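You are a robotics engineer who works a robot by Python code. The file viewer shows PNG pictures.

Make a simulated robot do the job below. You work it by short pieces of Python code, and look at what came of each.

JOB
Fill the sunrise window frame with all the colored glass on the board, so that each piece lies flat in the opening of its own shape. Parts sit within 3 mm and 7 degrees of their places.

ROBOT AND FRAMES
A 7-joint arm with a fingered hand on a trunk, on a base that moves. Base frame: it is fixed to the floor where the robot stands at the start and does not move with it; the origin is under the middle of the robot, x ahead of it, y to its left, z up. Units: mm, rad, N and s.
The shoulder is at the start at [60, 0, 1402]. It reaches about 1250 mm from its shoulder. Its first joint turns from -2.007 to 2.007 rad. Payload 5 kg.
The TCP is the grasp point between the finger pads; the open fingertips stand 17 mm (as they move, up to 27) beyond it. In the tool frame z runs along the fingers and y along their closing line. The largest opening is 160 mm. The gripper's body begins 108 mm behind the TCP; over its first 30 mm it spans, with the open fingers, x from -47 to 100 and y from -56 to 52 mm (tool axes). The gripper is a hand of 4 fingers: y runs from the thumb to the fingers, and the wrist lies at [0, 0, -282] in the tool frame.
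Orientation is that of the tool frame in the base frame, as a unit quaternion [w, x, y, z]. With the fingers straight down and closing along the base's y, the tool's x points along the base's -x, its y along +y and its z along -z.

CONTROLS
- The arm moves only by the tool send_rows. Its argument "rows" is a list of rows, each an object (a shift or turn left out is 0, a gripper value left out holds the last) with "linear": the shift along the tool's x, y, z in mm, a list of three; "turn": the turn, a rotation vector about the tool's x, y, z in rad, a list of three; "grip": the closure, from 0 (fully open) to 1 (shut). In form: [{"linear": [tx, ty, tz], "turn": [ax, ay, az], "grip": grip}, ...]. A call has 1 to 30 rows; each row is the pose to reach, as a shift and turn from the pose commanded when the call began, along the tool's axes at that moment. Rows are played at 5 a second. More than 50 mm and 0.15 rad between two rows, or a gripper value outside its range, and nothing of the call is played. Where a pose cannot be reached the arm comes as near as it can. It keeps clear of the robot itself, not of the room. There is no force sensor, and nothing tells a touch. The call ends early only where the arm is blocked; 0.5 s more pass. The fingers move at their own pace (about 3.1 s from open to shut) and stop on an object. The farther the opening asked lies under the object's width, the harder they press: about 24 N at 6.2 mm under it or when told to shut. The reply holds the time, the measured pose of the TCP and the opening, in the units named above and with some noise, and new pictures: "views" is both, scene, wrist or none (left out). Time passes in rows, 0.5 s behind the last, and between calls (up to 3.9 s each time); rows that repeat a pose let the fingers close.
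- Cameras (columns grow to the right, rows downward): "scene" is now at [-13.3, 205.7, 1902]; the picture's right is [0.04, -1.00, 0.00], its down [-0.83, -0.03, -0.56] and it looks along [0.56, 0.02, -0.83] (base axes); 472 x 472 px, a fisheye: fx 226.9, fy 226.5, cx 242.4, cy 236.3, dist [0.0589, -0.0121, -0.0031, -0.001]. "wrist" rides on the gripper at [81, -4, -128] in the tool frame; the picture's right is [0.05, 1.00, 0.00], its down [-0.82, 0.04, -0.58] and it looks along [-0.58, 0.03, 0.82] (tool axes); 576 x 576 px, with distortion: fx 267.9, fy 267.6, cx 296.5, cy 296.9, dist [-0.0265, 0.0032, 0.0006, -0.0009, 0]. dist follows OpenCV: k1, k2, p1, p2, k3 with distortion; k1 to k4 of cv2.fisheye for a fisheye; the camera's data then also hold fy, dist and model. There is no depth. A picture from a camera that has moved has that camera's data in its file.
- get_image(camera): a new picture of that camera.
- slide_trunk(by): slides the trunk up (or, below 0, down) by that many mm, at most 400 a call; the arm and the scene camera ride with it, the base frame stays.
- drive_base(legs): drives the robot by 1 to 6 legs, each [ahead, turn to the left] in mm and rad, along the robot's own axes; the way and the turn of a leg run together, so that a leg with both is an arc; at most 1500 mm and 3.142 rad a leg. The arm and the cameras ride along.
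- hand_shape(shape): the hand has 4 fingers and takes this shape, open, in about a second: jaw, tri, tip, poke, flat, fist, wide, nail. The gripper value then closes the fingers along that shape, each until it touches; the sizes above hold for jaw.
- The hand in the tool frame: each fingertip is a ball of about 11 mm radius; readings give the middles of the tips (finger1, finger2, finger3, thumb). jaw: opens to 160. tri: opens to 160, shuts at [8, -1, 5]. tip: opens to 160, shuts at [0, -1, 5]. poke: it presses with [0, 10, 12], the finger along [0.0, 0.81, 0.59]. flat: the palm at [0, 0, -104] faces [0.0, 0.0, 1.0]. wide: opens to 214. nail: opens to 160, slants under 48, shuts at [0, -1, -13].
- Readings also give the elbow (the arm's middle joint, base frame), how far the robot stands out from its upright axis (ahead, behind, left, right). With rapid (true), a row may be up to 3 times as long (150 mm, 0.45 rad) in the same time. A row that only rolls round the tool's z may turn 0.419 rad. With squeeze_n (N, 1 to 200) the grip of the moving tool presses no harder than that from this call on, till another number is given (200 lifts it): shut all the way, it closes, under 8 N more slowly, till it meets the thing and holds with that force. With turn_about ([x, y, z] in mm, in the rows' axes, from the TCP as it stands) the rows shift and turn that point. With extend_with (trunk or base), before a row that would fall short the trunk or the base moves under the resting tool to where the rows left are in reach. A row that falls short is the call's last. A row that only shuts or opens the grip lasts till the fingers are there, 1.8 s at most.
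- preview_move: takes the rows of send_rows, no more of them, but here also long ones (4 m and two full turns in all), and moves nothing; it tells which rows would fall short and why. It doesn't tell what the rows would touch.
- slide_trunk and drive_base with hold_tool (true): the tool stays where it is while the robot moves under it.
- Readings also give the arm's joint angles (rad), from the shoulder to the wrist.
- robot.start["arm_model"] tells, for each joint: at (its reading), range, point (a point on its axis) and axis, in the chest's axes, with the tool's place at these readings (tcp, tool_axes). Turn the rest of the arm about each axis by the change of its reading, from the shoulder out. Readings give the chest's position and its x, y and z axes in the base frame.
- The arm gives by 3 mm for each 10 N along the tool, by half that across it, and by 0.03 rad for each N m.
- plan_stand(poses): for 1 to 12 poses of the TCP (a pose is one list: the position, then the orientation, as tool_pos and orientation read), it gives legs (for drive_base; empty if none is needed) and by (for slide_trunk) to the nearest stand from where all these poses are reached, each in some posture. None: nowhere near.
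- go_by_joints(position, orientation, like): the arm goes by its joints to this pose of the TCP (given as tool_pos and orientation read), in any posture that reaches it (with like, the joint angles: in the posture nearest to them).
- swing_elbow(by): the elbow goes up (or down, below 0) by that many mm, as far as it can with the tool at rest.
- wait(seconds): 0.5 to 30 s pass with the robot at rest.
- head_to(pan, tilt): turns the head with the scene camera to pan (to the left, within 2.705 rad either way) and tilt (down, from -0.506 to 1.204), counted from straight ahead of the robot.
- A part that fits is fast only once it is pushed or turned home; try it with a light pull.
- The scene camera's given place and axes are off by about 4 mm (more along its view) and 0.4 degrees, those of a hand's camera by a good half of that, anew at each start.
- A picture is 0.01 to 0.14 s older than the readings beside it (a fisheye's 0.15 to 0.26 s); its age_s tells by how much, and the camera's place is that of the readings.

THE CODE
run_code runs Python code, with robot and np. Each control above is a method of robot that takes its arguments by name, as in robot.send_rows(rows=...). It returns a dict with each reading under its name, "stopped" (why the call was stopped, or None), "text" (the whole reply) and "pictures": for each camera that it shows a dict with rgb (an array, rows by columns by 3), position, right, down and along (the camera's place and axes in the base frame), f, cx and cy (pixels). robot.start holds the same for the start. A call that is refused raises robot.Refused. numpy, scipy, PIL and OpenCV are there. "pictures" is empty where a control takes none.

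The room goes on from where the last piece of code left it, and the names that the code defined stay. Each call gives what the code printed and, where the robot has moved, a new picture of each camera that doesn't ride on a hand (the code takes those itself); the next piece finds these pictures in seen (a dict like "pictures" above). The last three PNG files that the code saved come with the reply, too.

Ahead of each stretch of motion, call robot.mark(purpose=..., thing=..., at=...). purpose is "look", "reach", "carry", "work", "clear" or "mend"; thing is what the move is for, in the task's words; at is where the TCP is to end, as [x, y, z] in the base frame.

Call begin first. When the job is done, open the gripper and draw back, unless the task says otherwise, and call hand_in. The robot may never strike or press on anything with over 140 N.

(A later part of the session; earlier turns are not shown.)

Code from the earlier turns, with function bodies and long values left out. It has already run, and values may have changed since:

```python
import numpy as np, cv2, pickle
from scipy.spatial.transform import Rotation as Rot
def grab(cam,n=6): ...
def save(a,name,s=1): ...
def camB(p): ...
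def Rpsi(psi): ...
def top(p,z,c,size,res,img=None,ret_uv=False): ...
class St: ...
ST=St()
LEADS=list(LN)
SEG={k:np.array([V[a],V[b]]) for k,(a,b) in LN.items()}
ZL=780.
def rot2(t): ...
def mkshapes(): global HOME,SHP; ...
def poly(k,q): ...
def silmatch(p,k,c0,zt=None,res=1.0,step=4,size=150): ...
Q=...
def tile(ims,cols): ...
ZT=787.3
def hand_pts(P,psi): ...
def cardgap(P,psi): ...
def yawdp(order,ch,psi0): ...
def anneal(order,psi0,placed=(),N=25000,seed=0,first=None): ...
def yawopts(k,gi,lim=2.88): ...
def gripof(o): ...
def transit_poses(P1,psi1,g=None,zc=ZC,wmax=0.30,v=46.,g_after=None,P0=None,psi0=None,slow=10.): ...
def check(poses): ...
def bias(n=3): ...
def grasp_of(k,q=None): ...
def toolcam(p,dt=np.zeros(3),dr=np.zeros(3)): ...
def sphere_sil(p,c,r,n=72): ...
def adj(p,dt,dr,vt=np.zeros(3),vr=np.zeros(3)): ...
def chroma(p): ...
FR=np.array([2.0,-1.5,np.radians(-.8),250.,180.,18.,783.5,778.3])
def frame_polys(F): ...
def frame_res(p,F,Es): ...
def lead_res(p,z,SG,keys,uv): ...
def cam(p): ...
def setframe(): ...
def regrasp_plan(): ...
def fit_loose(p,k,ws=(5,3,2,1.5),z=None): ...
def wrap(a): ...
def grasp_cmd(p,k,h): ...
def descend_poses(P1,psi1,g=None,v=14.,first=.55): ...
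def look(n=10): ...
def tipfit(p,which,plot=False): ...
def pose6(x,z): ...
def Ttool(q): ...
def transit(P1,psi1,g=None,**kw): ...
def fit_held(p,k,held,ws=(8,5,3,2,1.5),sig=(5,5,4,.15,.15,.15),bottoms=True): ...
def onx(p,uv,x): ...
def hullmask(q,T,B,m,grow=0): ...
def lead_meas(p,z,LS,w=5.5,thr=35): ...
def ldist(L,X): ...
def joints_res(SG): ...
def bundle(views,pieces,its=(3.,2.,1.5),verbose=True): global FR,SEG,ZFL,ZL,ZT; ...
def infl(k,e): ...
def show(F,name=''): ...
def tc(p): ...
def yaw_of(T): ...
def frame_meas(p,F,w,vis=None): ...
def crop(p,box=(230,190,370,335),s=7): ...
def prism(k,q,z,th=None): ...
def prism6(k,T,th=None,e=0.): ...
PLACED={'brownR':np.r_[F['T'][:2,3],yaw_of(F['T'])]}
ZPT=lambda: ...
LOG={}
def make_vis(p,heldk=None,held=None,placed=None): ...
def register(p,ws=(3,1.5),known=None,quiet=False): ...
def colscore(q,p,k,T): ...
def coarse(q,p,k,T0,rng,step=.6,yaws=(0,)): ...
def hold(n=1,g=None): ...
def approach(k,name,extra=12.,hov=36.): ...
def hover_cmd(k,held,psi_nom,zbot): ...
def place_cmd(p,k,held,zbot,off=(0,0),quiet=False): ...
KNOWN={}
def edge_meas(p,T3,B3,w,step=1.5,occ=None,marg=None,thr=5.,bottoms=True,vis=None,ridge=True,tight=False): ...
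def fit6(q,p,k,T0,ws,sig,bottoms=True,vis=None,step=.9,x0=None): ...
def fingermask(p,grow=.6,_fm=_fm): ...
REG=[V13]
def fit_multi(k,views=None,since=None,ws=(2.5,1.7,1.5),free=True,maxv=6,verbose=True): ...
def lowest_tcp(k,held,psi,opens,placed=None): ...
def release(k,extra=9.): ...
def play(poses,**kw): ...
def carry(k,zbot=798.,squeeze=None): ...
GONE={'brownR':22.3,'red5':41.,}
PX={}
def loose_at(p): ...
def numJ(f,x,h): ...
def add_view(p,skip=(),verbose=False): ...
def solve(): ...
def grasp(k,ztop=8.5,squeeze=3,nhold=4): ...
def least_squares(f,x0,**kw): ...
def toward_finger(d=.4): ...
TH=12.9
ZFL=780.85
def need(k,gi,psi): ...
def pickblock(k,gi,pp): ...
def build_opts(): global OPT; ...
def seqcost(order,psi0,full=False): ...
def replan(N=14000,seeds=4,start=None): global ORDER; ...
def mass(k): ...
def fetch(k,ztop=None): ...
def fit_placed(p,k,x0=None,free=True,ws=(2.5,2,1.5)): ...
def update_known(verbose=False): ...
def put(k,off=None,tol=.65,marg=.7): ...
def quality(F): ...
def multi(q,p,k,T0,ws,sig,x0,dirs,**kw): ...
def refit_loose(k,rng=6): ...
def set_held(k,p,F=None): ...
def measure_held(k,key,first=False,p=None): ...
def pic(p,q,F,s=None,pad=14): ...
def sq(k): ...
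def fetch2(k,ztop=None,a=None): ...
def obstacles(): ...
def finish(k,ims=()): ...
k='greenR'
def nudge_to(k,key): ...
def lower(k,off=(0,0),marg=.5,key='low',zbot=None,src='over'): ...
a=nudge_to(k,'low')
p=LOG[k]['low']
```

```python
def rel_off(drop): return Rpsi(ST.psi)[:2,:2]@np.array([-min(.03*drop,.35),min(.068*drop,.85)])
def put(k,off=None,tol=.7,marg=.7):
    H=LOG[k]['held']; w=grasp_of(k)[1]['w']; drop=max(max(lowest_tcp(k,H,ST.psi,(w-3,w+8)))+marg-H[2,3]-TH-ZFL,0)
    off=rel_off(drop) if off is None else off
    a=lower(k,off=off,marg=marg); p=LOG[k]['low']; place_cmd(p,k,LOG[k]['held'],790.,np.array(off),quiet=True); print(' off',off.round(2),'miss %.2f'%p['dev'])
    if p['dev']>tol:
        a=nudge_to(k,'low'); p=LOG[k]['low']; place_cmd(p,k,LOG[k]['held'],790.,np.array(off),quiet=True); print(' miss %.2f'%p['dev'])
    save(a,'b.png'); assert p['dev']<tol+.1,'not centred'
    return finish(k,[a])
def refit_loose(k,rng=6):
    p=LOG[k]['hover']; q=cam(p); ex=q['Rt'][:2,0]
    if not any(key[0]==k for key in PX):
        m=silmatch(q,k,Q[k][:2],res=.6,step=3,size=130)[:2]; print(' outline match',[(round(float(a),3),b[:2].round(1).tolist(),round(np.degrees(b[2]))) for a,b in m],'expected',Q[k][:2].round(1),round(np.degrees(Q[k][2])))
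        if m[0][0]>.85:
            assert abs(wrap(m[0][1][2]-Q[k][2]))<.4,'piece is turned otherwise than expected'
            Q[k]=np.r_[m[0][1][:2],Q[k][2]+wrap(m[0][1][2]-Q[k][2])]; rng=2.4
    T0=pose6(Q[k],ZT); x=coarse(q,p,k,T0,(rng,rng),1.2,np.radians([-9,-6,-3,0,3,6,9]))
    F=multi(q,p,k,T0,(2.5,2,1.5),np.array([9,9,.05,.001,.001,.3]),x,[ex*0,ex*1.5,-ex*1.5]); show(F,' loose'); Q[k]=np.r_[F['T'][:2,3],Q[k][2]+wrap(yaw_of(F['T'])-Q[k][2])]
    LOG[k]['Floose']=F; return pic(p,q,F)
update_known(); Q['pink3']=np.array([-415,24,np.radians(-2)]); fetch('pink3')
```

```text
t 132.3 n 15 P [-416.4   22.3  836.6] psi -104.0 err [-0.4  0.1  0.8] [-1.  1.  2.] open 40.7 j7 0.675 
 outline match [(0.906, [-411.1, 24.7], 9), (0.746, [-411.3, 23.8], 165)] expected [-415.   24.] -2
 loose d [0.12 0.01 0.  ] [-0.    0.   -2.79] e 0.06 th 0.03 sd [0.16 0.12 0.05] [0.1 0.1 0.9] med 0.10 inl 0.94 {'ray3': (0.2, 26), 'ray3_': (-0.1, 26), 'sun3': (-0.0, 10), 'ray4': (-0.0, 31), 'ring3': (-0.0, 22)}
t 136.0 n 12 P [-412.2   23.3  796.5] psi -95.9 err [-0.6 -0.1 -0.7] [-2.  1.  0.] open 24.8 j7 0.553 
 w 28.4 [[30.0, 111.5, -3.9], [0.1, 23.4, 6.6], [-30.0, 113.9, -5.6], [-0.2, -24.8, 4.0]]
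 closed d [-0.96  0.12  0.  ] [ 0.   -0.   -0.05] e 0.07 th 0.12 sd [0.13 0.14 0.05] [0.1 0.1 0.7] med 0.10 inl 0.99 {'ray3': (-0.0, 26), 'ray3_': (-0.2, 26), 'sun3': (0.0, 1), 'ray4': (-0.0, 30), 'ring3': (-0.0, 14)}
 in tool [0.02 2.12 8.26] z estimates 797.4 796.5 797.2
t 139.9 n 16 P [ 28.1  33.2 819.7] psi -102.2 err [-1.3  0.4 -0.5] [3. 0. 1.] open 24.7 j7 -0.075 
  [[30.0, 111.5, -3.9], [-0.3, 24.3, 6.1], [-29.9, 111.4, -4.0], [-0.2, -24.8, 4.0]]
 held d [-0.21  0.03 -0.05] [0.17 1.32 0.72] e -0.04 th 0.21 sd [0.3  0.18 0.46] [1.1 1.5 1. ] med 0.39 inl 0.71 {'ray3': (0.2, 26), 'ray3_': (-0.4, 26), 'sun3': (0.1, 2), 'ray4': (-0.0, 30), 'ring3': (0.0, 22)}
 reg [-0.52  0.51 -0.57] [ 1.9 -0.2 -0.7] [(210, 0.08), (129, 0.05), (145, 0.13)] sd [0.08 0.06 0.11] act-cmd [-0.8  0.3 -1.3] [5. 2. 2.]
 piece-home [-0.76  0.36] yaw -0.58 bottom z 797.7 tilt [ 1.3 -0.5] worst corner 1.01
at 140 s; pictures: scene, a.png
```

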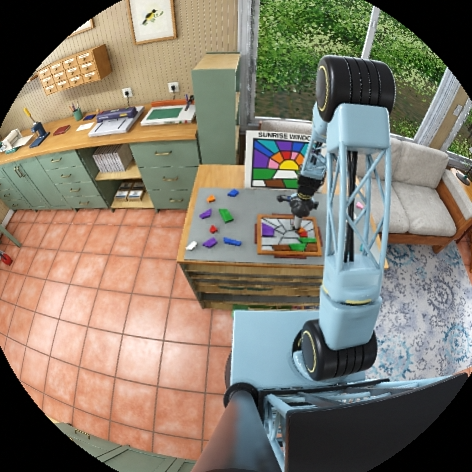

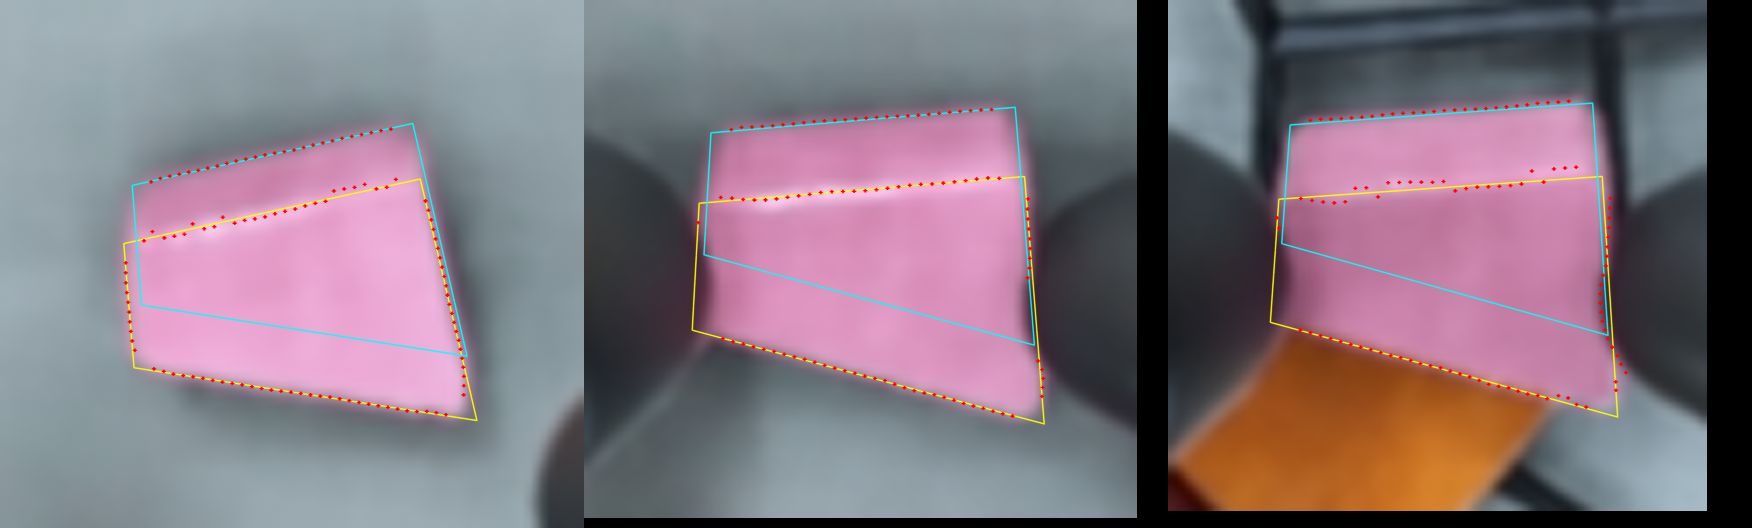

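```python
dev=put('pink3'); assert dev<1.7
update_known(); fetch('pink0')
```

```text
lowest TCP (finger, thumb, idle) [803.1 803.4 798.4] bottom 783.0, drop 2.1
t 140.9 n 5 P [ 30.1  32.8 805.3] psi -101.6 err [-0.2  0.3 -0.1] [ 6. -2.  3.] open 24.7 j7 -0.087 
 held d [0.12 0.03 0.04] [ 0.   -0.03 -0.  ] e 0.10 th 0.16 sd [0.13 0.13 0.14] [0.2 0.4 0.2] med 0.24 inl 0.89 {'ray3': (-0.2, 26), 'ray3_': (-0.2, 26), 'sun3': (0.3, 2), 'ray4': (-0.0, 30), 'ring3': (-0.2, 21)}
 reg [ 0.63 -0.67 -1.66] [ 1.5  0.5 -0.6] [(205, 0.08), (126, 0.07), (146, 0.19)] sd [0.07 0.05 0.1 ] act-cmd [ 0.4 -0.1 -1.4] [6. 2. 0.]
 piece-home [ 1.14 -0.2 ] yaw -0.13 bottom z 782.9 tilt [ 1.3 -0.5] worst corner 1.19
 off [0.09 0.13] miss 1.14
t 141.8 n 4 P [ 30.1  32.5 805.7] psi -101.5 err [ 0.9 -0.4  0.3] [ 6. -2.  1.] open 24.7 j7 -0.086 
 held d [-0.01  0.02 -0.  ] [ 0.01 -0.1  -0.01] e 0.10 th -0.01 sd [0.13 0.13 0.14] [0.2 0.4 0.2] med 0.16 inl 0.86 {'ray3': (-0.3, 26), 'ray3_': (0.0, 26), 'sun3': (0.3, 2), 'ray4': (-0.1, 30), 'ring3': (-0.1, 20)}
 reg [-0.4  -0.   -0.59] [1.9 1.6 0.3] [(210, 0.07), (126, 0.08), (147, 0.16)] sd [0.07 0.05 0.1 ] act-cmd [ 0.2 -0.4 -1.1] [ 6.  2. -2.]
 piece-home [-0.06 -0.13] yaw -0.12 bottom z 783.2 tilt [ 1.2 -0.5] worst corner 0.16
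 miss 0.32
t 143.3 n 1 P [ 30.1  32.5 805.8] psi -101.5 err [ 0.9 -0.4  0.4] [ 6. -2.  1.] open 35.9 j7 -0.086 
 reg [-0.38  0.02 -0.64] [1.7 1.5 0.2] [(206, 0.07), (121, 0.09), (174, 0.17)] sd [0.07 0.05 0.1 ] act-cmd [ 0.2 -0.4 -1. ] [ 6.  2. -2.]
 placed, free d [0.09 0.23 0.97] [ 0.74  0.58 -0.09] e 0.15 th 0.00 sd [0.68 0.15 1.17] [2.1 1.6 1. ] med 0.11 inl 0.94 {'ray3': (0.1, 26), 'sun3': (-0.1, 10), 'ray4': (0.0, 31), 'ring3': (-0.1, 23)}
 placed, flat d [0.6  0.16 0.  ] [ 0.    0.   -0.06] e 0.20 th 0.00 sd [0.15 0.11 0.05] [0.1 0.1 0.8] med 0.16 inl 0.92 {'ray3': (0.2, 26), 'sun3': (-0.2, 10), 'ray4': (0.0, 31), 'ring3': (-0.1, 23)}
 shift in tool axes [-0.56  0.28 -0.  ]
 moved on release (tool axes) [-0.56  0.42] hand moved [-0.01  0.03 -0.05] yaw 0.06
 worst corner now 0.64
t 147.2 n 14 P [420.9 197.2 833.4] psi -130.3 err [-0.1 -1.5 -2.4] [2. 1. 5.] open 37.4 j7 -0.024 
 outline match [(0.941, [417.1, 200.7], -27), (0.724, [417.2, 201.5], 123)] expected [418.7 201.6] -25
 loose d [-0.03  0.22  0.  ] [0.   0.   1.95] e 0.09 th 0.04 sd [0.14 0.14 0.05] [0.1 0.1 0.6] med 0.17 inl 0.93 {'H': (-0.2, 37), 'sun0': (0.1, 15), 'ray1': (-0.2, 42), 'ring0': (0.2, 36), 'ring0_': (-0.1, 36)}
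t 149.8 n 10 P [419.7 199.7 798. ] psi -130.3 err [-0.   1.3  0.8] [-0.  7.  4.] open 22.8 j7 -0.026 
 w 27.1 [[29.8, 118.0, -8.4], [0.8, 20.4, 5.9], [-30.9, 117.7, -8.5], [0.5, -27.8, 4.1]]
 closed d [-2.   -2.51  0.  ] [0.   0.   0.09] e 0.08 th 0.13 sd [0.12 0.13 0.05] [0.1 0.1 0.5] med 0.18 inl 0.94 {'H': (-0.1, 31), 'sun0': (-0.0, 15), 'ray1': (-0.1, 39), 'ring0': (0.1, 36), 'ring0_': (-0.2, 36)}
 in tool [ 2.72 -1.72  8.19] z estimates 796.1 798.0 797.2
t 153.7 n 17 P [-44.   -3.8 817.9] psi -105.1 err [ 0.3 -0.4 -2.2] [ 3.  6. -2.] open 22.6 j7 0.094 
  [[30.2, 109.4, -3.7], [0.8, 20.4, 5.9], [-30.9, 109.7, -3.5], [0.5, -27.8, 4.1]]
 held d [0.36 0.42 0.02] [ 0.29 -0.93 -0.57] e 0.07 th 0.18 sd [0.29 0.15 0.45] [1.1 0.8 0.6] med 0.33 inl 0.84 {'H': (-0.0, 32), 'sun0': (-0.1, 15), 'ray1': (0.0, 37), 'ring0': (-0.1, 36), 'ring0_': (-0.5, 36)}
 reg [ 0.19  0.06 -0.81] [0.2 1.  0.4] [(104, 0.08), (278, 0.15), (220, 0.12)] sd [0.05 0.07 0.08] act-cmd [-0.3  0.1 -2.6] [ 2.  9. -4.]
 piece-home [-0.54  0.59] yaw 0.36 bottom z 796.4 tilt [-0.7  0.2] worst corner 0.92
at 154 s; pictures: scene, b.png, a.png
```

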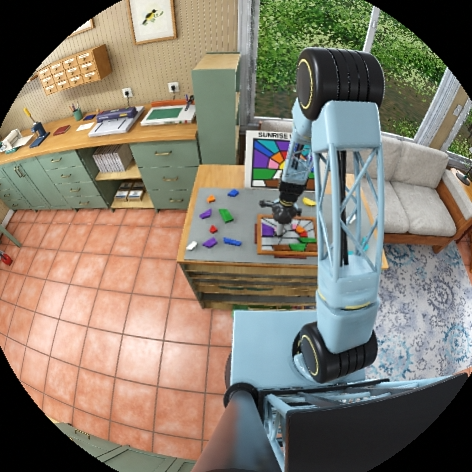

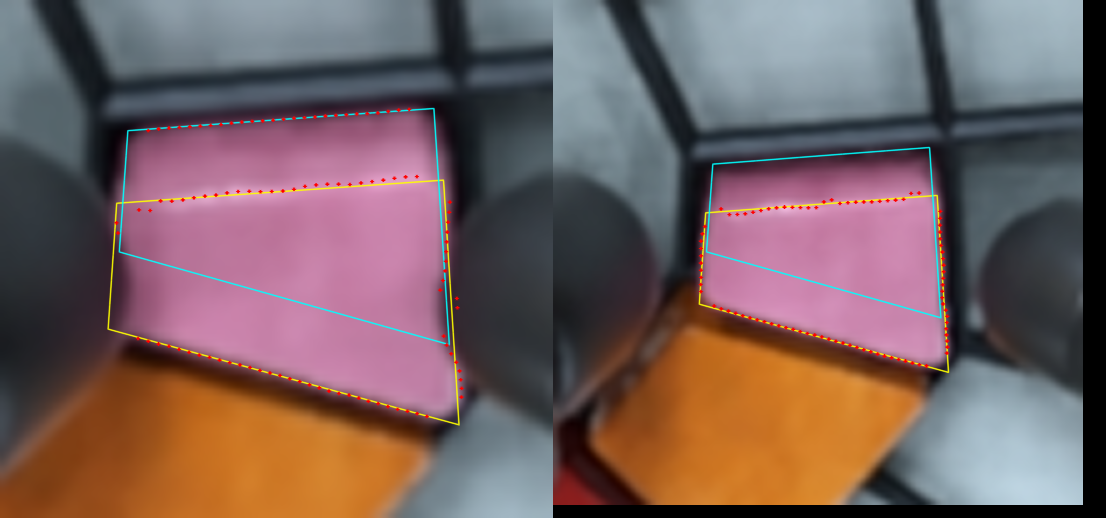

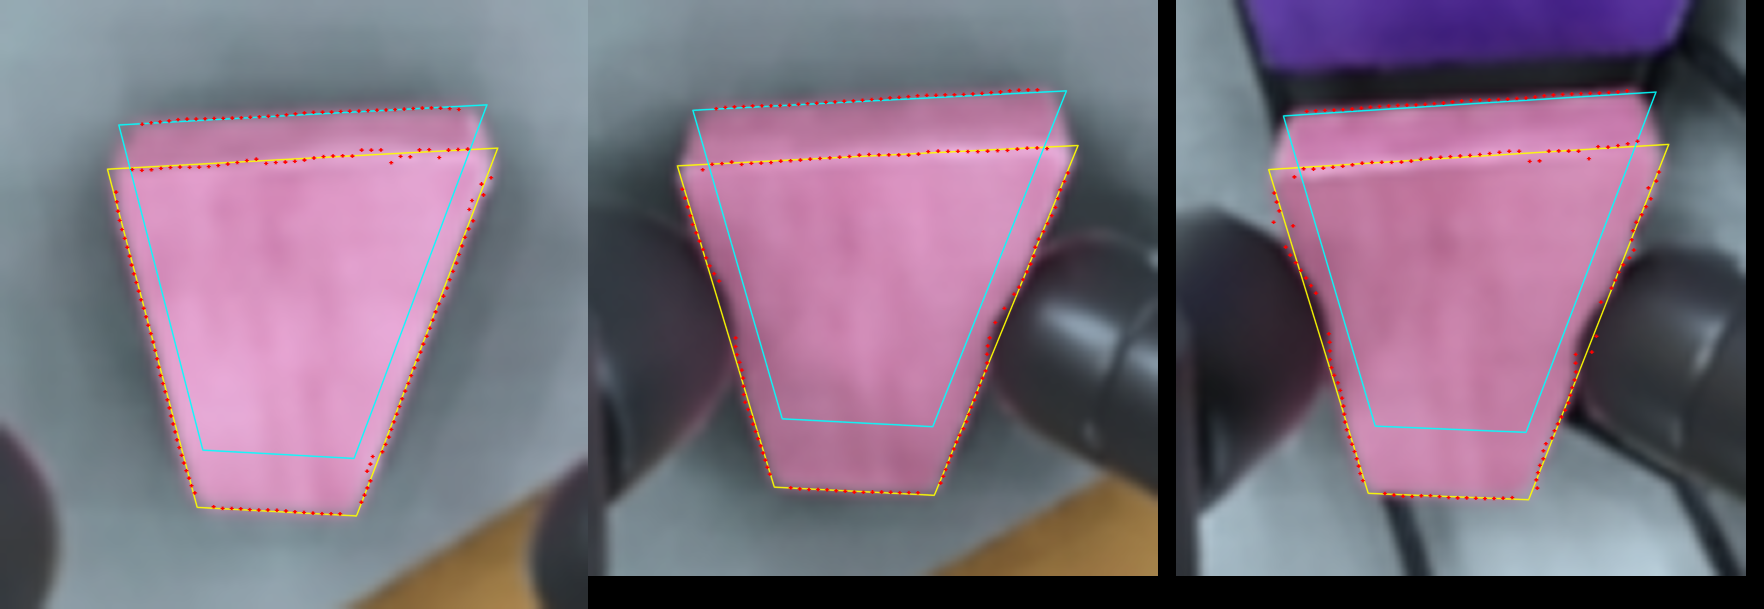

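```python
def lower(k,off=(0,0),marg=.5,key='low',zbot=None,src='over'):
    p=LOG[k][src]; H=LOG[k]['held']; w=grasp_of(k)[1]['w']
    zs=lowest_tcp(k,H,ST.psi,(w-3,w+8)); zb=max(max(zs)+marg-H[2,3]-TH,ZFL+.5) if zbot is None else zbot
    print(' lowest TCP (finger, thumb, idle)',np.round(zs,1),'bottom %.1f, drop %.1f'%(zb,zb-ZFL)); LOG[k]['zb']=zb; LOG[k]['off']=off
    P1,ps1=place_cmd(p,k,H,zb,np.array(off,float),quiet=True); assert np.linalg.norm(P1[:2]-ST.P[:2])<8
    q=cam(p); P1=P1+.6*(q['Pt']-p['cmdP']-[.1,.05,-1.1]); ps1+=.6*(Rot.from_matrix(q['Rt']@p['cmdR'].T).as_rotvec()[2]+.0015)
    poses=descend_poses(P1,ps1,v=6.,first=.6); play(poses+[poses[-1]]*2); return measure_held(k,key)
dev=put('pink0'); assert dev<1.7
update_known(); fetch('orange1')
```

```text
lowest TCP (finger, thumb, idle) [803.4 803.4 797.4] bottom 783.0, drop 2.2
t 155.3 n 5 P [-43.4  -3.3 804.8] psi -105.6 err [ 0.5  0.6 -1. ] [3. 3. 0.] open 22.6 j7 0.094 
 held d [ 0.   -0.04 -0.01] [ 0.   -0.03  0.03] e 0.09 th 0.01 sd [0.12 0.11 0.14] [0.2 0.4 0.2] med 0.20 inl 0.88 {'H': (-0.1, 31), 'sun0': (-0.0, 15), 'ray1': (-0.0, 34), 'ring0': (0.1, 36), 'ring0_': (0.0, 36)}
 reg [ 0.31  0.3  -0.29] [0.4 1.6 0.5] [(99, 0.06), (248, 0.19), (216, 0.14)] sd [0.04 0.06 0.08] act-cmd [ 0.3 -0.1 -1.8] [ 3.  6. -1.]
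 piece-home [ 0.55 -0.09] yaw 0.03 bottom z 782.9 tilt [-0.9  0.2] worst corner 0.57
 off [0.1  0.12] miss 0.51
t 157.0 n 1 P [-43.4  -3.3 804.8] psi -105.6 err [ 0.5  0.6 -1. ] [3. 3. 0.] open 34.2 j7 0.094 
 reg [ 0.31  0.31 -0.24] [0.6 1.9 0.5] [(110, 0.07), (256, 0.19), (229, 0.14)] sd [0.04 0.06 0.07] act-cmd [ 0.3 -0.1 -1.7] [ 3.  6. -1.]
 placed, free d [-0.57 -0.17  0.31] [ 1.15 -0.39 -0.39] e 0.09 th 0.00 sd [0.64 0.23 1.17] [2.  0.9 0.6] med 0.11 inl 0.97 {'H': (-0.0, 37), 'sun0': (0.1, 15), 'ray1': (-0.0, 42), 'ring0': (0.0, 36)}
 placed, flat d [-0.4  -0.15  0.  ] [ 0.   -0.   -0.56] e 0.12 th 0.00 sd [0.12 0.11 0.05] [0.1 0.1 0.5] med 0.11 inl 0.95 {'H': (-0.0, 38), 'sun0': (-0.0, 15), 'ray1': (-0.1, 42), 'ring0': (-0.1, 36)}
 shift in tool axes [ 0.34 -0.25  0.  ]
 moved on release (tool axes) [ 0.88 -0.32] hand moved [ 0.02 -0.03 -0.03] yaw -0.58
 worst corner now 0.63
t 160.0 n 13 P [-370.2  193.   835.6] psi -141.0 err [-0.3  1.2 -0.2] [ 3. -1.  5.] open 45.2 j7 1.103 
 outline match [(0.948, [-366.8, 195.9], -93), (0.752, [-366.7, 196.2], 138)] expected [-369.  195.] -92
 loose d [-0.41 -0.12  0.  ] [-0.   -0.   -0.99] e 0.15 th -0.03 sd [0.15 0.16 0.05] [0.1 0.1 0.6] med 0.19 inl 1.00 {'ray1': (0.0, 41), 'ray1_': (0.0, 41), 'sun1': (-0.2, 17), 'ray2': (-0.1, 35), 'ring1': (-0.1, 38)}
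t 162.9 n 10 P [-369.   194.2  797.7] psi -143.0 err [-1.5  0.8  0.1] [0. 0. 3.] open 30.7 j7 1.115 
 w 36.2 [[29.7, 114.2, -5.9], [0.4, 27.4, 6.4], [-30.3, 114.2, -7.0], [-0.4, -29.1, 3.4]]
 closed d [-1.12  0.33  0.  ] [-0.   -0.    0.45] e 0.17 th -0.05 sd [0.15 0.16 0.05] [0.1 0.1 0.6] med 0.21 inl 0.85 {'ray1': (-0.1, 40), 'ray1_': (0.1, 41), 'sun1': (0.1, 3), 'ray2': (-0.1, 34), 'ring1': (0.1, 38)}
 in tool [1.94 2.33 8.75] z estimates 797.5 797.7 797.6
t 166.8 n 17 P [-27.  21. 819.] psi -49.5 err [ 0.5 -0.7 -1.7] [0. 0. 4.] open 0.0 j7 -0.658 
  [[29.7, 110.2, -3.4], [0.3, 8.3, 6.7], [-29.6, 111.8, -3.8], [-0.6, -10.9, 4.3]]
Traceback (most recent call last):
  File "code78", line 10, in <module>
    update_known(); fetch('orange1')
                    ~~~~~^^^^^^^^^^^
  File "code67", line 7, in fetch
    return fetch2(k,ztop,a)
  File "code72", line 7, in fetch2
    c=carry(k,squeeze=sq(k)); save(tile(ims+[c],3),'a.png')
  File "code56", line 9, in carry
    assert r['opening']>grasp_of(k)[1]['w']-12,'piece lost'
           ^^^^^^^^^^^^^^^^^^^^^^^^^^^^^^^^^^^
AssertionError: piece lost
at 167 s; pictures: scene, b.png, a.png
```

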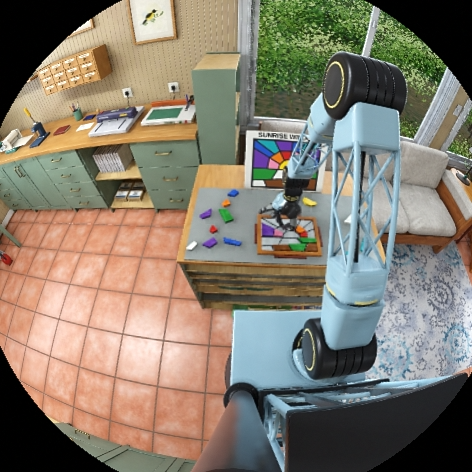

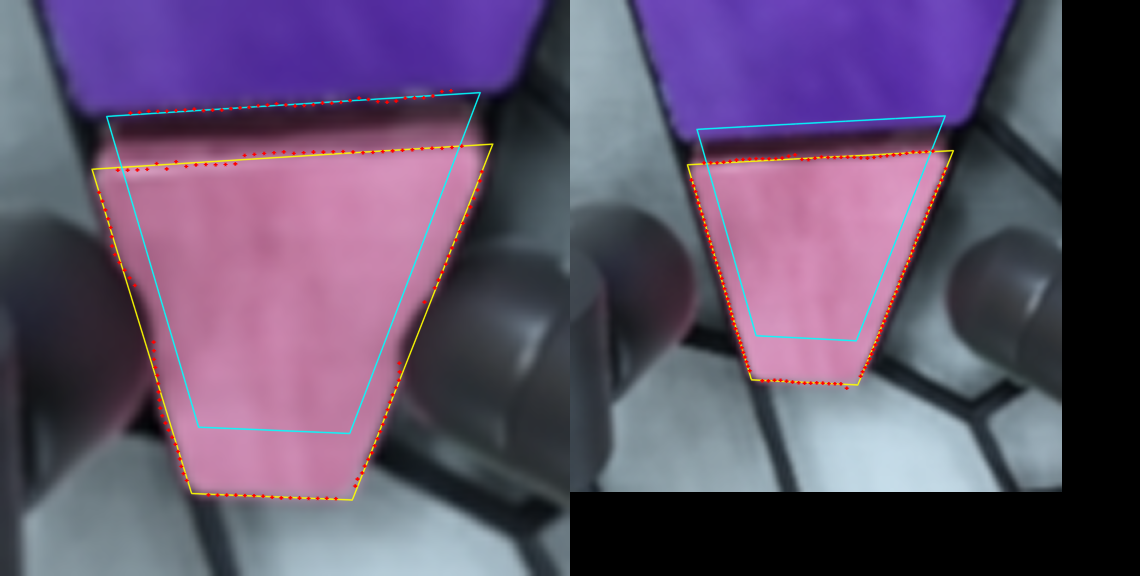

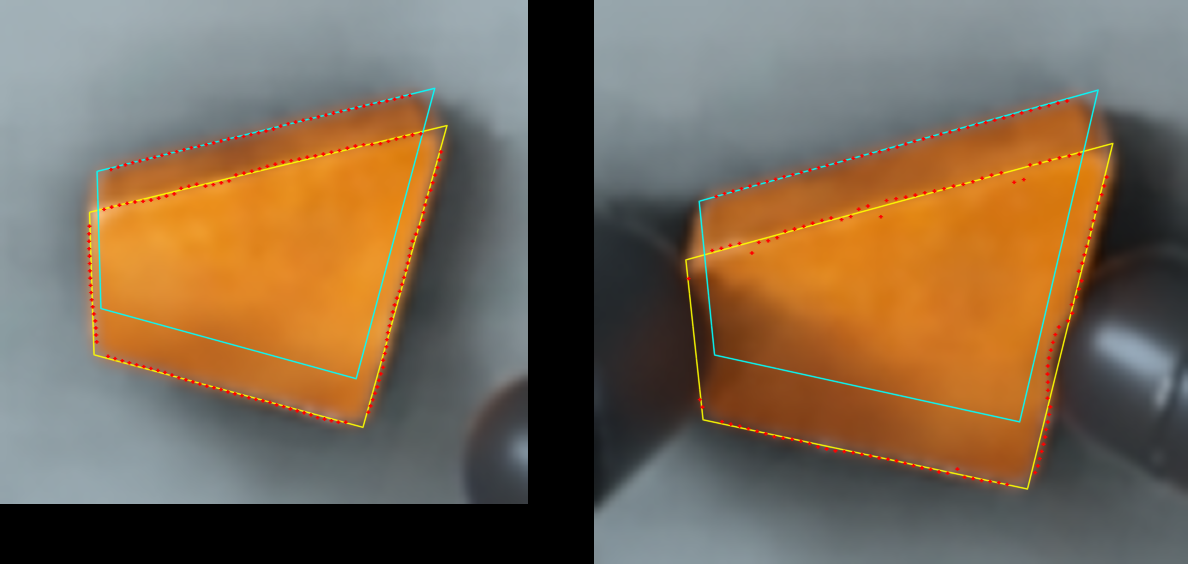

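```python
S4=camB(grab('scene',8)); p=look(); make_vis(p); register(p,known=KNOWN); REG.append(p); PLOST=p
save(top(S4,ZT,(0,70),(1000,560),0.7),'a.png'); save(p['rgb'],'b.png',1.7); save(S4['rgb'][150:330,150:400],'c.png',5)
```

```text
reg [ 0.16 -1.69 -0.76] [-1.6  1.5 -2.1] [(126, 0.04), (215, 0.12), (330, 0.15)] sd [0.06 0.06 0.08] act-cmd [ 0.5 -0.8 -0.9] [0. 2. 1.]
at 167 s; pictures: a.png, b.png, c.png
```

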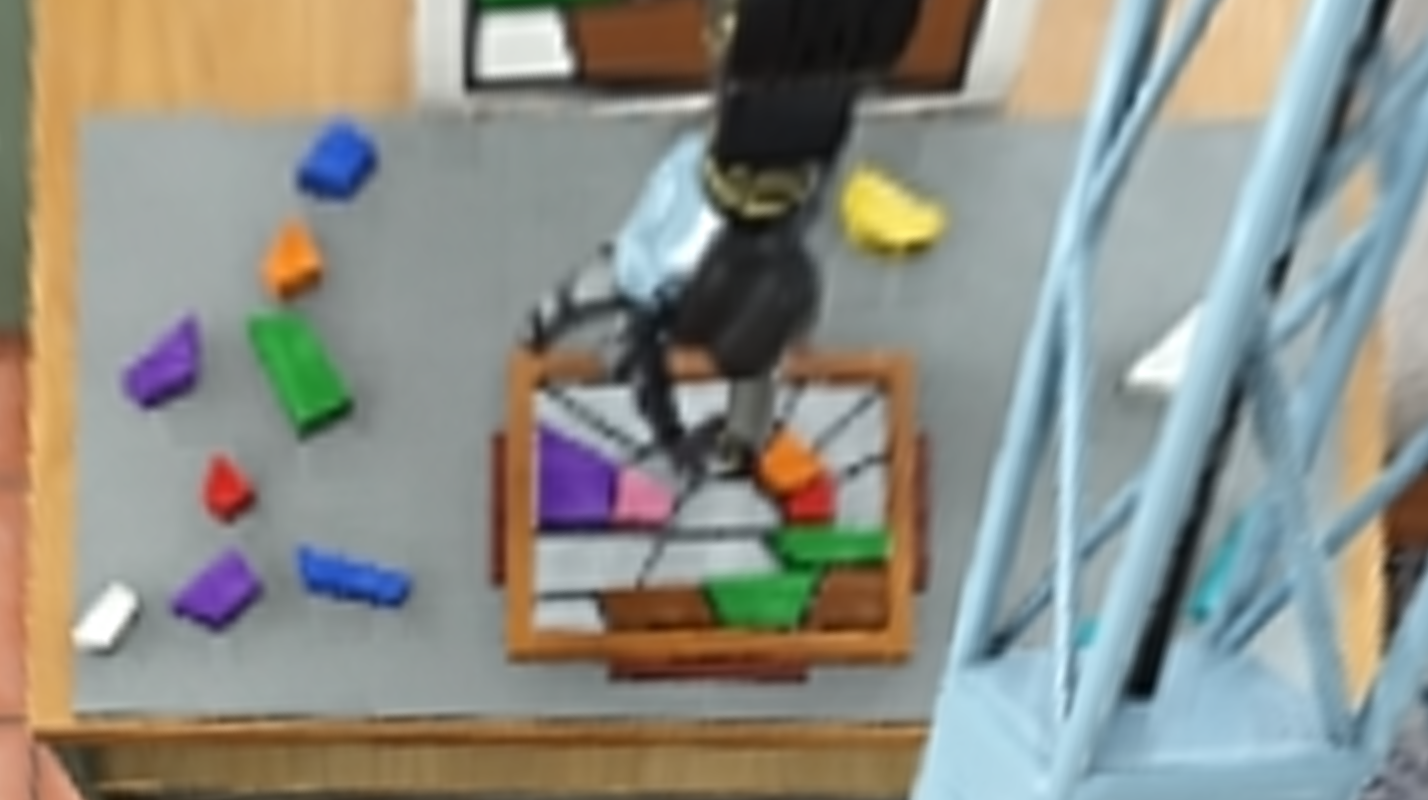

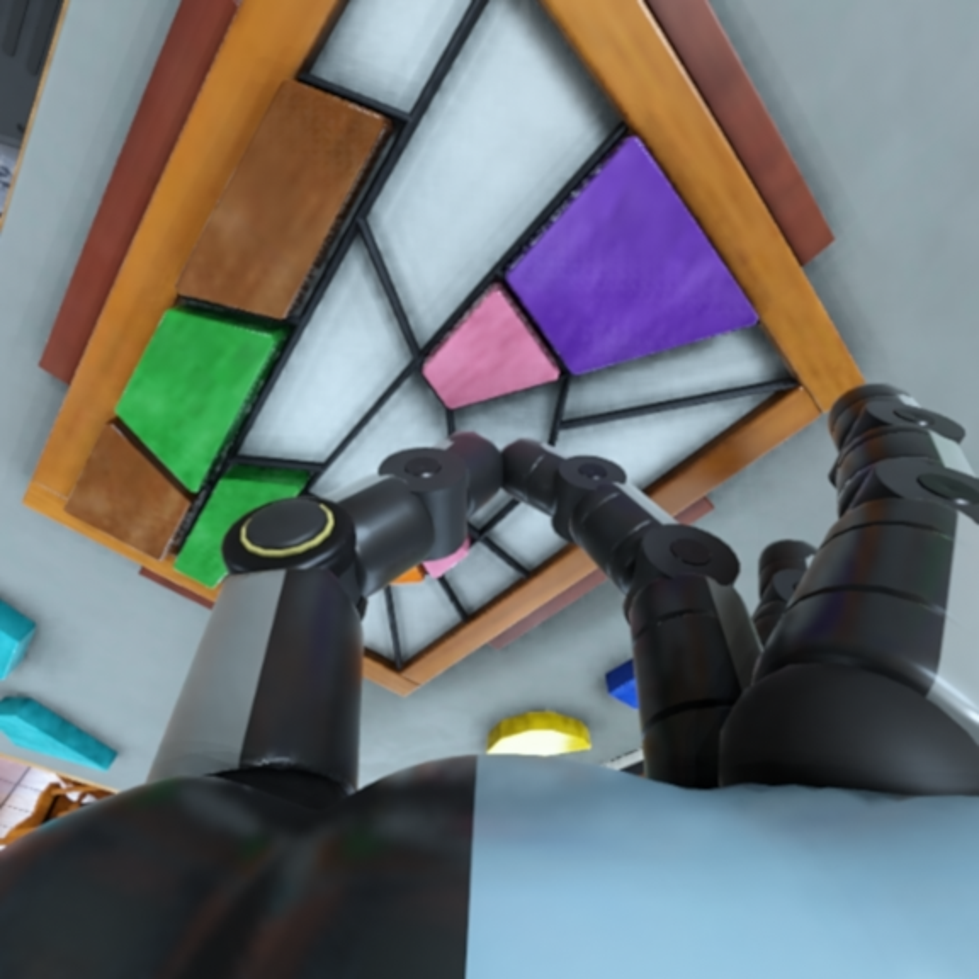

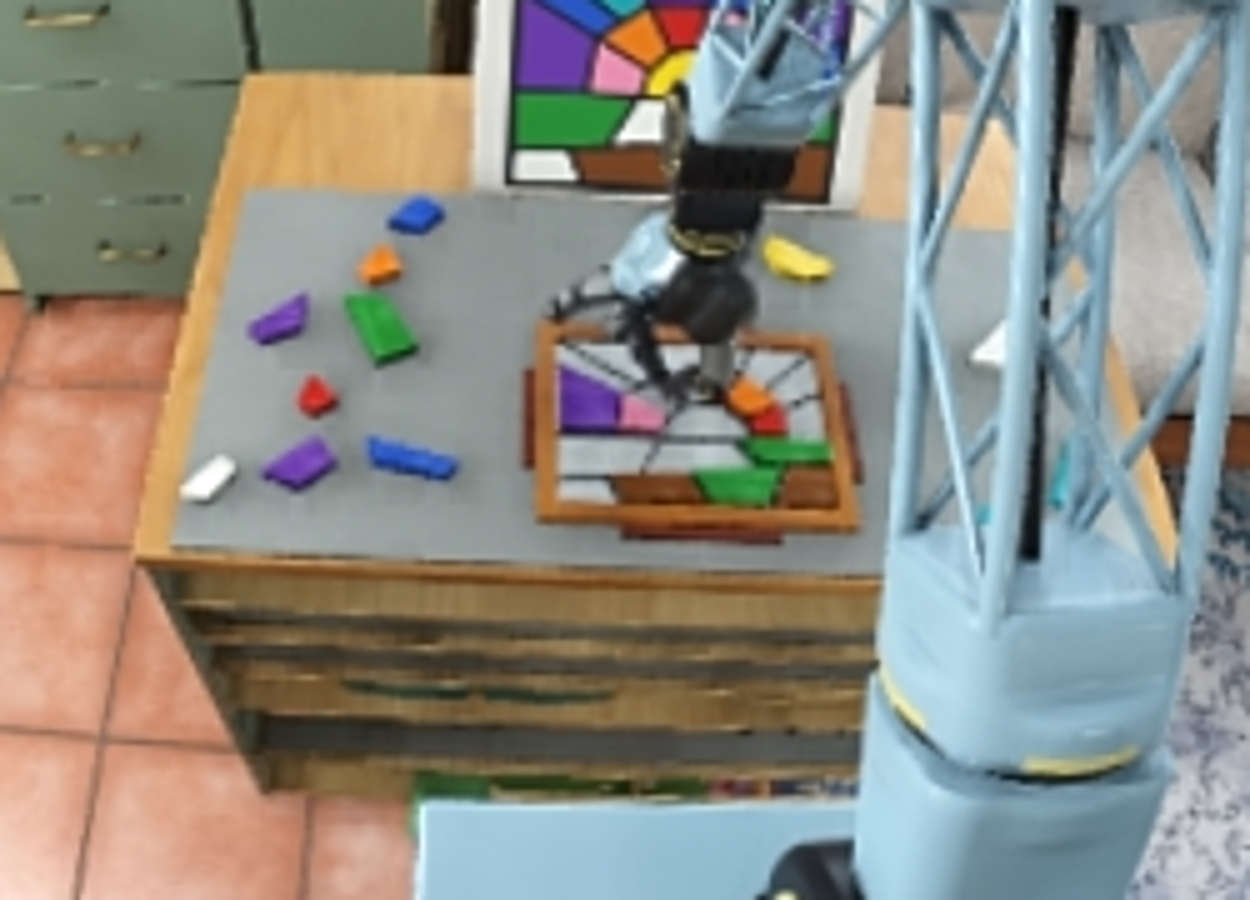

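```python
m=silmatch(S4,'orange1',np.array([-294.,168.]),size=110)[:3]; print([(round(a,2),b[:2].round(),round(np.degrees(b[2]))) for a,b in m])
for j in ('greenL','blueR','purpleR','red2'): print(j,Q[j][:2].round(),[(round(a,2),b[:2].round(),round(np.degrees(b[2]))) for a,b in silmatch(S4,j,Q[j][:2],size=130)[:1]])
LOG['orange1_try1']=LOG.pop('orange1'); GONE.pop('orange1')
Q['orange1']=m[0][1]+[4,-1,0]
def timing(Ps,psis,vlim,wmax,acc=15.,nmin=2,_t=timing): return _t(Ps,psis,vlim,wmax,acc,nmin)
def sq(k): return 4. if mass(k)<70 else 5.
def fetch2(k,ztop=None,a=None):
    g=grasp_of(k)[1]
    b=grasp(k,ztop=ztop or 7.5,squeeze=3,nhold=5); ims=[x for x in (a,b) if x is not None]; save(tile(ims,2),'a.png')
    assert g['w']-8<ST.r['opening']<g['w']+.9,'grip doubtful'
    c=carry(k,squeeze=sq(k)); save(tile(ims+[c],3),'a.png')
ZTOP=7.6; replan(N=8000)
```

```text
[(np.float64(0.9), array([-296.,  171.]), -92), (np.float64(0.8), array([-295.,  171.]), 36), (np.float64(0.79), array([-294.,  171.]), 120)]
greenL [-287.   94.] [(np.float64(0.91), array([-291.,   95.]), 116)]
blueR [-259.  241.] [(np.float64(0.9), array([-263.,  242.]), 144)]
purpleR [-382.   99.] [(np.float64(0.88), array([-384.,   97.]), 0)]
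red2 [-339.   11.] [(np.float64(0.9), array([-342.,   11.]), -48)]
cost 62.0509753791586
whiteB   ['Lo', 'bot'] w 22 ang 3 g 32 drop 7.9 pick -36 place 92 {}
blueT    ['ray3', 'ray4'] w 33 ang 12 g 35 drop 2.6 pick 80 place -15 {}
greenL   ['H', 'Lo'] w 38 ang 3 g 98 drop 14.3 pick 29 place -88 {}
purpleR  ['dg2', 'ray5'] w 29 ang 8 g 50 drop 6.8 pick -59 place -56 {}
orange1  ['ring1', 'sun1'] w 36 ang 7 g 33 drop 8.5 pick 39 place -229 {'greenL': 2.420132715109327}
tealL    ['top', 'dg1'] w 32 ang 17 g 61 drop 7.9 pick -193 place -108 {}
tealR    ['ray4', 'dg2'] w 33 ang 11 g 54 drop 14.3 pick -36 place -38 {}
yellow   ['sun2', 'H'] w 35 ang 12 g 65 drop 2.6 pick 69 place -81 {}
purpleT  ['top', 'ring2'] w 33 ang 2 g 53 drop 7.9 pick -49 place -89 {}
blueL    ['dg1', 'ray1'] w 19 ang 3 g 47 drop 14.3 pick -103 place -122 {}
red2     ['ring2', 'sun2'] w 28 ang 6 g 26 drop 14.3 pick -131 place -82 {}
blueR    ['ring5', 'right'] w 34 ang 0 g 46 drop 14.3 pick -41 place -181 {}
whiteM   ['H', 'Lo'] w 31 ang 3 g 81 drop 14.3 pick -228 place -88 {}
at 167 s; pictures: none, as the robot has not moved
```

```python
fetch('whiteB')
```

```text
t 170.1 n 13 P [-418.8  -83.8  834.3] psi -36.0 err [ 0.7 -0.4 -1.5] [ 2.  2. -0.] open 33.0 j7 -0.168 
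 outline match [(0.786, [-423.8, -86.1], -129), (0.763, [-423.8, -86.1], 51)] expected [-421.  -84.] -128
 loose d [-0.42  1.28  0.  ] [ 0.   -0.   -0.72] e 0.27 th -0.10 sd [0.14 0.13 0.05] [0.1 0.1 0.5] med 0.11 inl 0.97 {'left': (-0.1, 19), 'bot': (-0.1, 52), 'b1': (-0.2, 25), 'b1_': (0.4, 23), 'Lo': (-0.1, 40)}
t 172.8 n 10 P [-419.4  -80.3  797.4] psi -36.7 err [1.3 0.2 1. ] [ 1. -4.  1.] open 17.3 j7 -0.157 
 w 22.1 [[29.9, 116.1, -7.5], [0.2, 18.5, 6.4], [-30.4, 115.7, -8.2], [-0.5, -23.4, 5.8]]
 closed d [2.62 0.29 0.  ] [ 0.   -0.   -0.37] e 0.21 th -0.09 sd [0.12 0.11 0.05] [0.1 0.1 0.4] med 0.16 inl 0.96 {'left': (-0.1, 19), 'bot': (-0.1, 47), 'b1': (-0.2, 25), 'b1_': (0.1, 22), 'Lo': (-0.1, 22)}
 in tool [ 1.95 -1.22  7.66] z estimates 796.0 797.4 796.4
t 178.2 n 22 P [-102.1  -80.4  818.7] psi 92.5 err [-1.8 -0.1 -0.9] [ 6.  1. -7.] open 14.7 j7 -2.215 
  [[29.7, 106.3, -0.8], [-0.5, 18.1, 7.4], [-30.3, 106.4, -1.0], [0.3, -23.4, 4.3]]
 held d [0.25 0.61 0.03] [ 0.17 -0.72  0.51] e -0.02 th 0.15 sd [0.28 0.13 0.45] [1.  0.7 0.5] med 0.21 inl 0.91 {'left': (-0.0, 18), 'bot': (0.1, 40), 'b1': (-0.0, 24), 'b1_': (-0.4, 24), 'Lo': (0.1, 21)}
 reg [-0.23 -0.15 -0.55] [-0.5 -0.6  0.9] [(139, 0.06), (75, 0.11), (161, 0.24)] sd [0.1  0.09 0.19] act-cmd [-0.9  0.7 -0.6] [ 6. -0. -6.]
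 piece-home [-0.67  0.17] yaw -0.82 bottom z 798.4 tilt [ 0.7 -0.4] worst corner 0.96
at 178 s; pictures: scene, a.png
```

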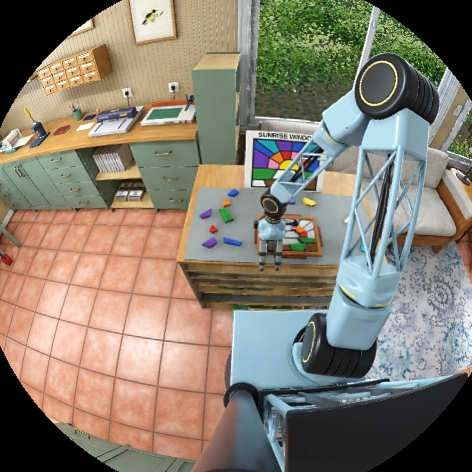

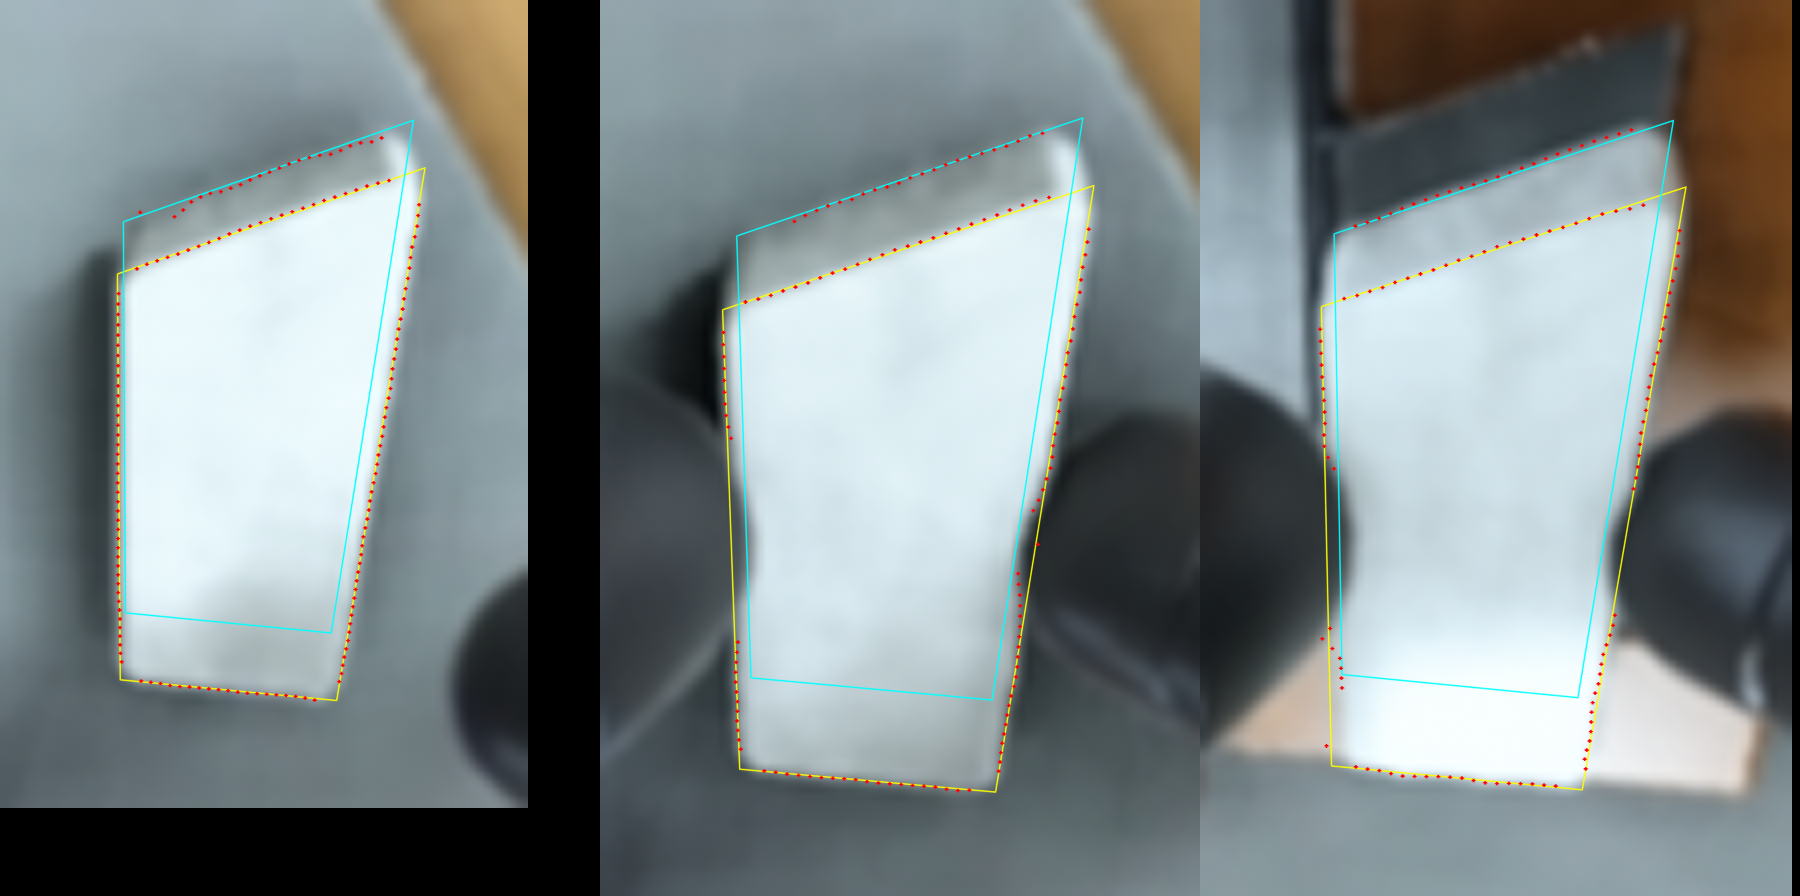

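```python
dev=put('whiteB'); print('dev',dev)
assert dev<1.7
update_known(); fetch('blueT')
```

```text
lowest TCP (finger, thumb, idle) [808.7 803.2 801.5] bottom 788.8, drop 8.0
t 179.3 n 5 P [-99.8 -81.4 808.4] psi 93.2 err [ 0.6 -0.6 -1.9] [ 2. -1. -3.] open 14.8 j7 -2.203 
 held d [-0. -0. -0.] [-0.01  0.06  0.01] e 0.03 th 0.09 sd [0.13 0.11 0.14] [0.2 0.4 0.2] med 0.24 inl 0.95 {'left': (-0.1, 17), 'bot': (-0.0, 40), 'b1': (-0.0, 24), 'b1_': (-0.2, 24), 'Lo': (0.0, 24)}
 reg [-0.33 -0.13 -0.52] [ 0.5 -0.3 -0.4] [(120, 0.05), (79, 0.11), (150, 0.32)] sd [0.1  0.08 0.17] act-cmd [-0.6  0.1 -1.1] [ 2. -3. -4.]
 piece-home [-0.48 -0.85] yaw -0.04 bottom z 788.6 tilt [ 0.4 -0.1] worst corner 0.99
 off [-0.21 -0.55] miss 0.41
t 181.0 n 1 P [-99.8 -81.4 808.6] psi 93.2 err [ 0.6 -0.6 -1.7] [ 2. -1. -3.] open 31.5 j7 -2.203 
 reg [-0.36 -0.05 -0.49] [ 0.7 -0.3 -0.5] [(121, 0.04), (81, 0.1), (152, 0.3)] sd [0.09 0.08 0.17] act-cmd [-0.7  0.1 -0.9] [ 2. -3. -4.]
 placed, free d [ 0.44 -0.4   0.54] [-1.13 -0.37 -0.15] e 0.14 th 0.00 sd [0.66 0.13 1.24] [2.1 0.9 0.5] med 0.12 inl 0.99 {'left': (0.0, 19), 'bot': (-0.1, 51), 'b1': (-0.0, 25), 'Lo': (-0.2, 40)}
 placed, flat d [ 0.18 -0.45  0.  ] [-0.   -0.   -0.26] e 0.17 th 0.00 sd [0.14 0.11 0.05] [0.1 0.1 0.5] med 0.15 inl 0.99 {'left': (0.0, 19), 'bot': (-0.1, 51), 'b1': (-0.1, 25), 'Lo': (-0.2, 40)}
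 shift in tool axes [ 0.16  0.46 -0.  ]
 moved on release (tool axes) [ 0.67 -0.37] hand moved [-0.08  0.01 -0.13] yaw -0.22
 worst corner now 0.58
dev 0.5843446545137353
t 183.9 n 12 P [ 37.  203.5 835.9] psi 80.1 err [0.1 0.6 0.1] [-2.  4.  3.] open 44.7 j7 -2.574 
 loose d [-1.5  -1.01 -0.  ] [-0.   -0.   -0.12] e -0.06 th 0.00 sd [0.16 0.15 0.05] [0.1 0.1 0.6] med 0.20 inl 0.85 {'top': (0.1, 40), 'ray3': (-0.1, 31), 'ring3': (0.1, 26), 'ring3_': (-0.0, 26), 'ray4': (0.2, 35)}
t 186.8 n 10 P [ 35.5 201.7 796.6] psi 79.8 err [-0.9  0.6  0.2] [-0.  3. -1.] open 30.0 j7 -2.541 
 w 32.7 [[30.0, 110.9, -5.7], [-1.0, 25.6, 5.5], [-30.4, 113.7, -6.5], [0.4, -29.2, 3.9]]
 closed d [ 0.82  0.04 -0.  ] [-0.   -0.   -1.44] e -0.00 th 0.01 sd [0.14 0.26 0.05] [0.1 0.1 0.7] med 0.24 inl 0.83 {'top': (0.0, 40), 'ray3': (-0.2, 5), 'ring3': (0.0, 26), 'ring3_': (0.0, 26), 'ray4': (-0.5, 6)}
 in tool [-0.35  0.18  7.38] z estimates 795.7 796.6 796.4
t 190.8 n 18 P [ 39.1  70.1 819.6] psi -13.9 err [-0.7  1.5  0.3] [2. 2. 2.] open 29.9 j7 -1.21 
  [[28.7, 104.5, -1.7], [-1.0, 25.6, 5.5], [-30.3, 104.8, -0.5], [-1.2, -27.8, 3.7]]
 held d [-0.6  -1.65 -0.19] [ 0.35 -0.37 -1.43] e 0.00 th 0.04 sd [0.29 0.14 0.45] [1.  1.  0.6] med 0.16 inl 0.80 {'top': (-0.1, 40), 'ray3': (-0.0, 31), 'ring3': (0.0, 26), 'ring3_': (-0.1, 26), 'ray4': (-0.1, 15)}
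 reg [0.22 0.98 0.34] [ 1.  -0.5 -1.3] [(165, 0.07), (60, 0.07), (310, 0.18)] sd [0.07 0.05 0.12] act-cmd [ 0.1  0.8 -0.7] [1. 1. 1.]
 piece-home [1.88 1.08] yaw 1.51 bottom z 798.4 tilt [-0.2 -0.3] worst corner 2.68
at 191 s; pictures: scene, b.png, a.png
```

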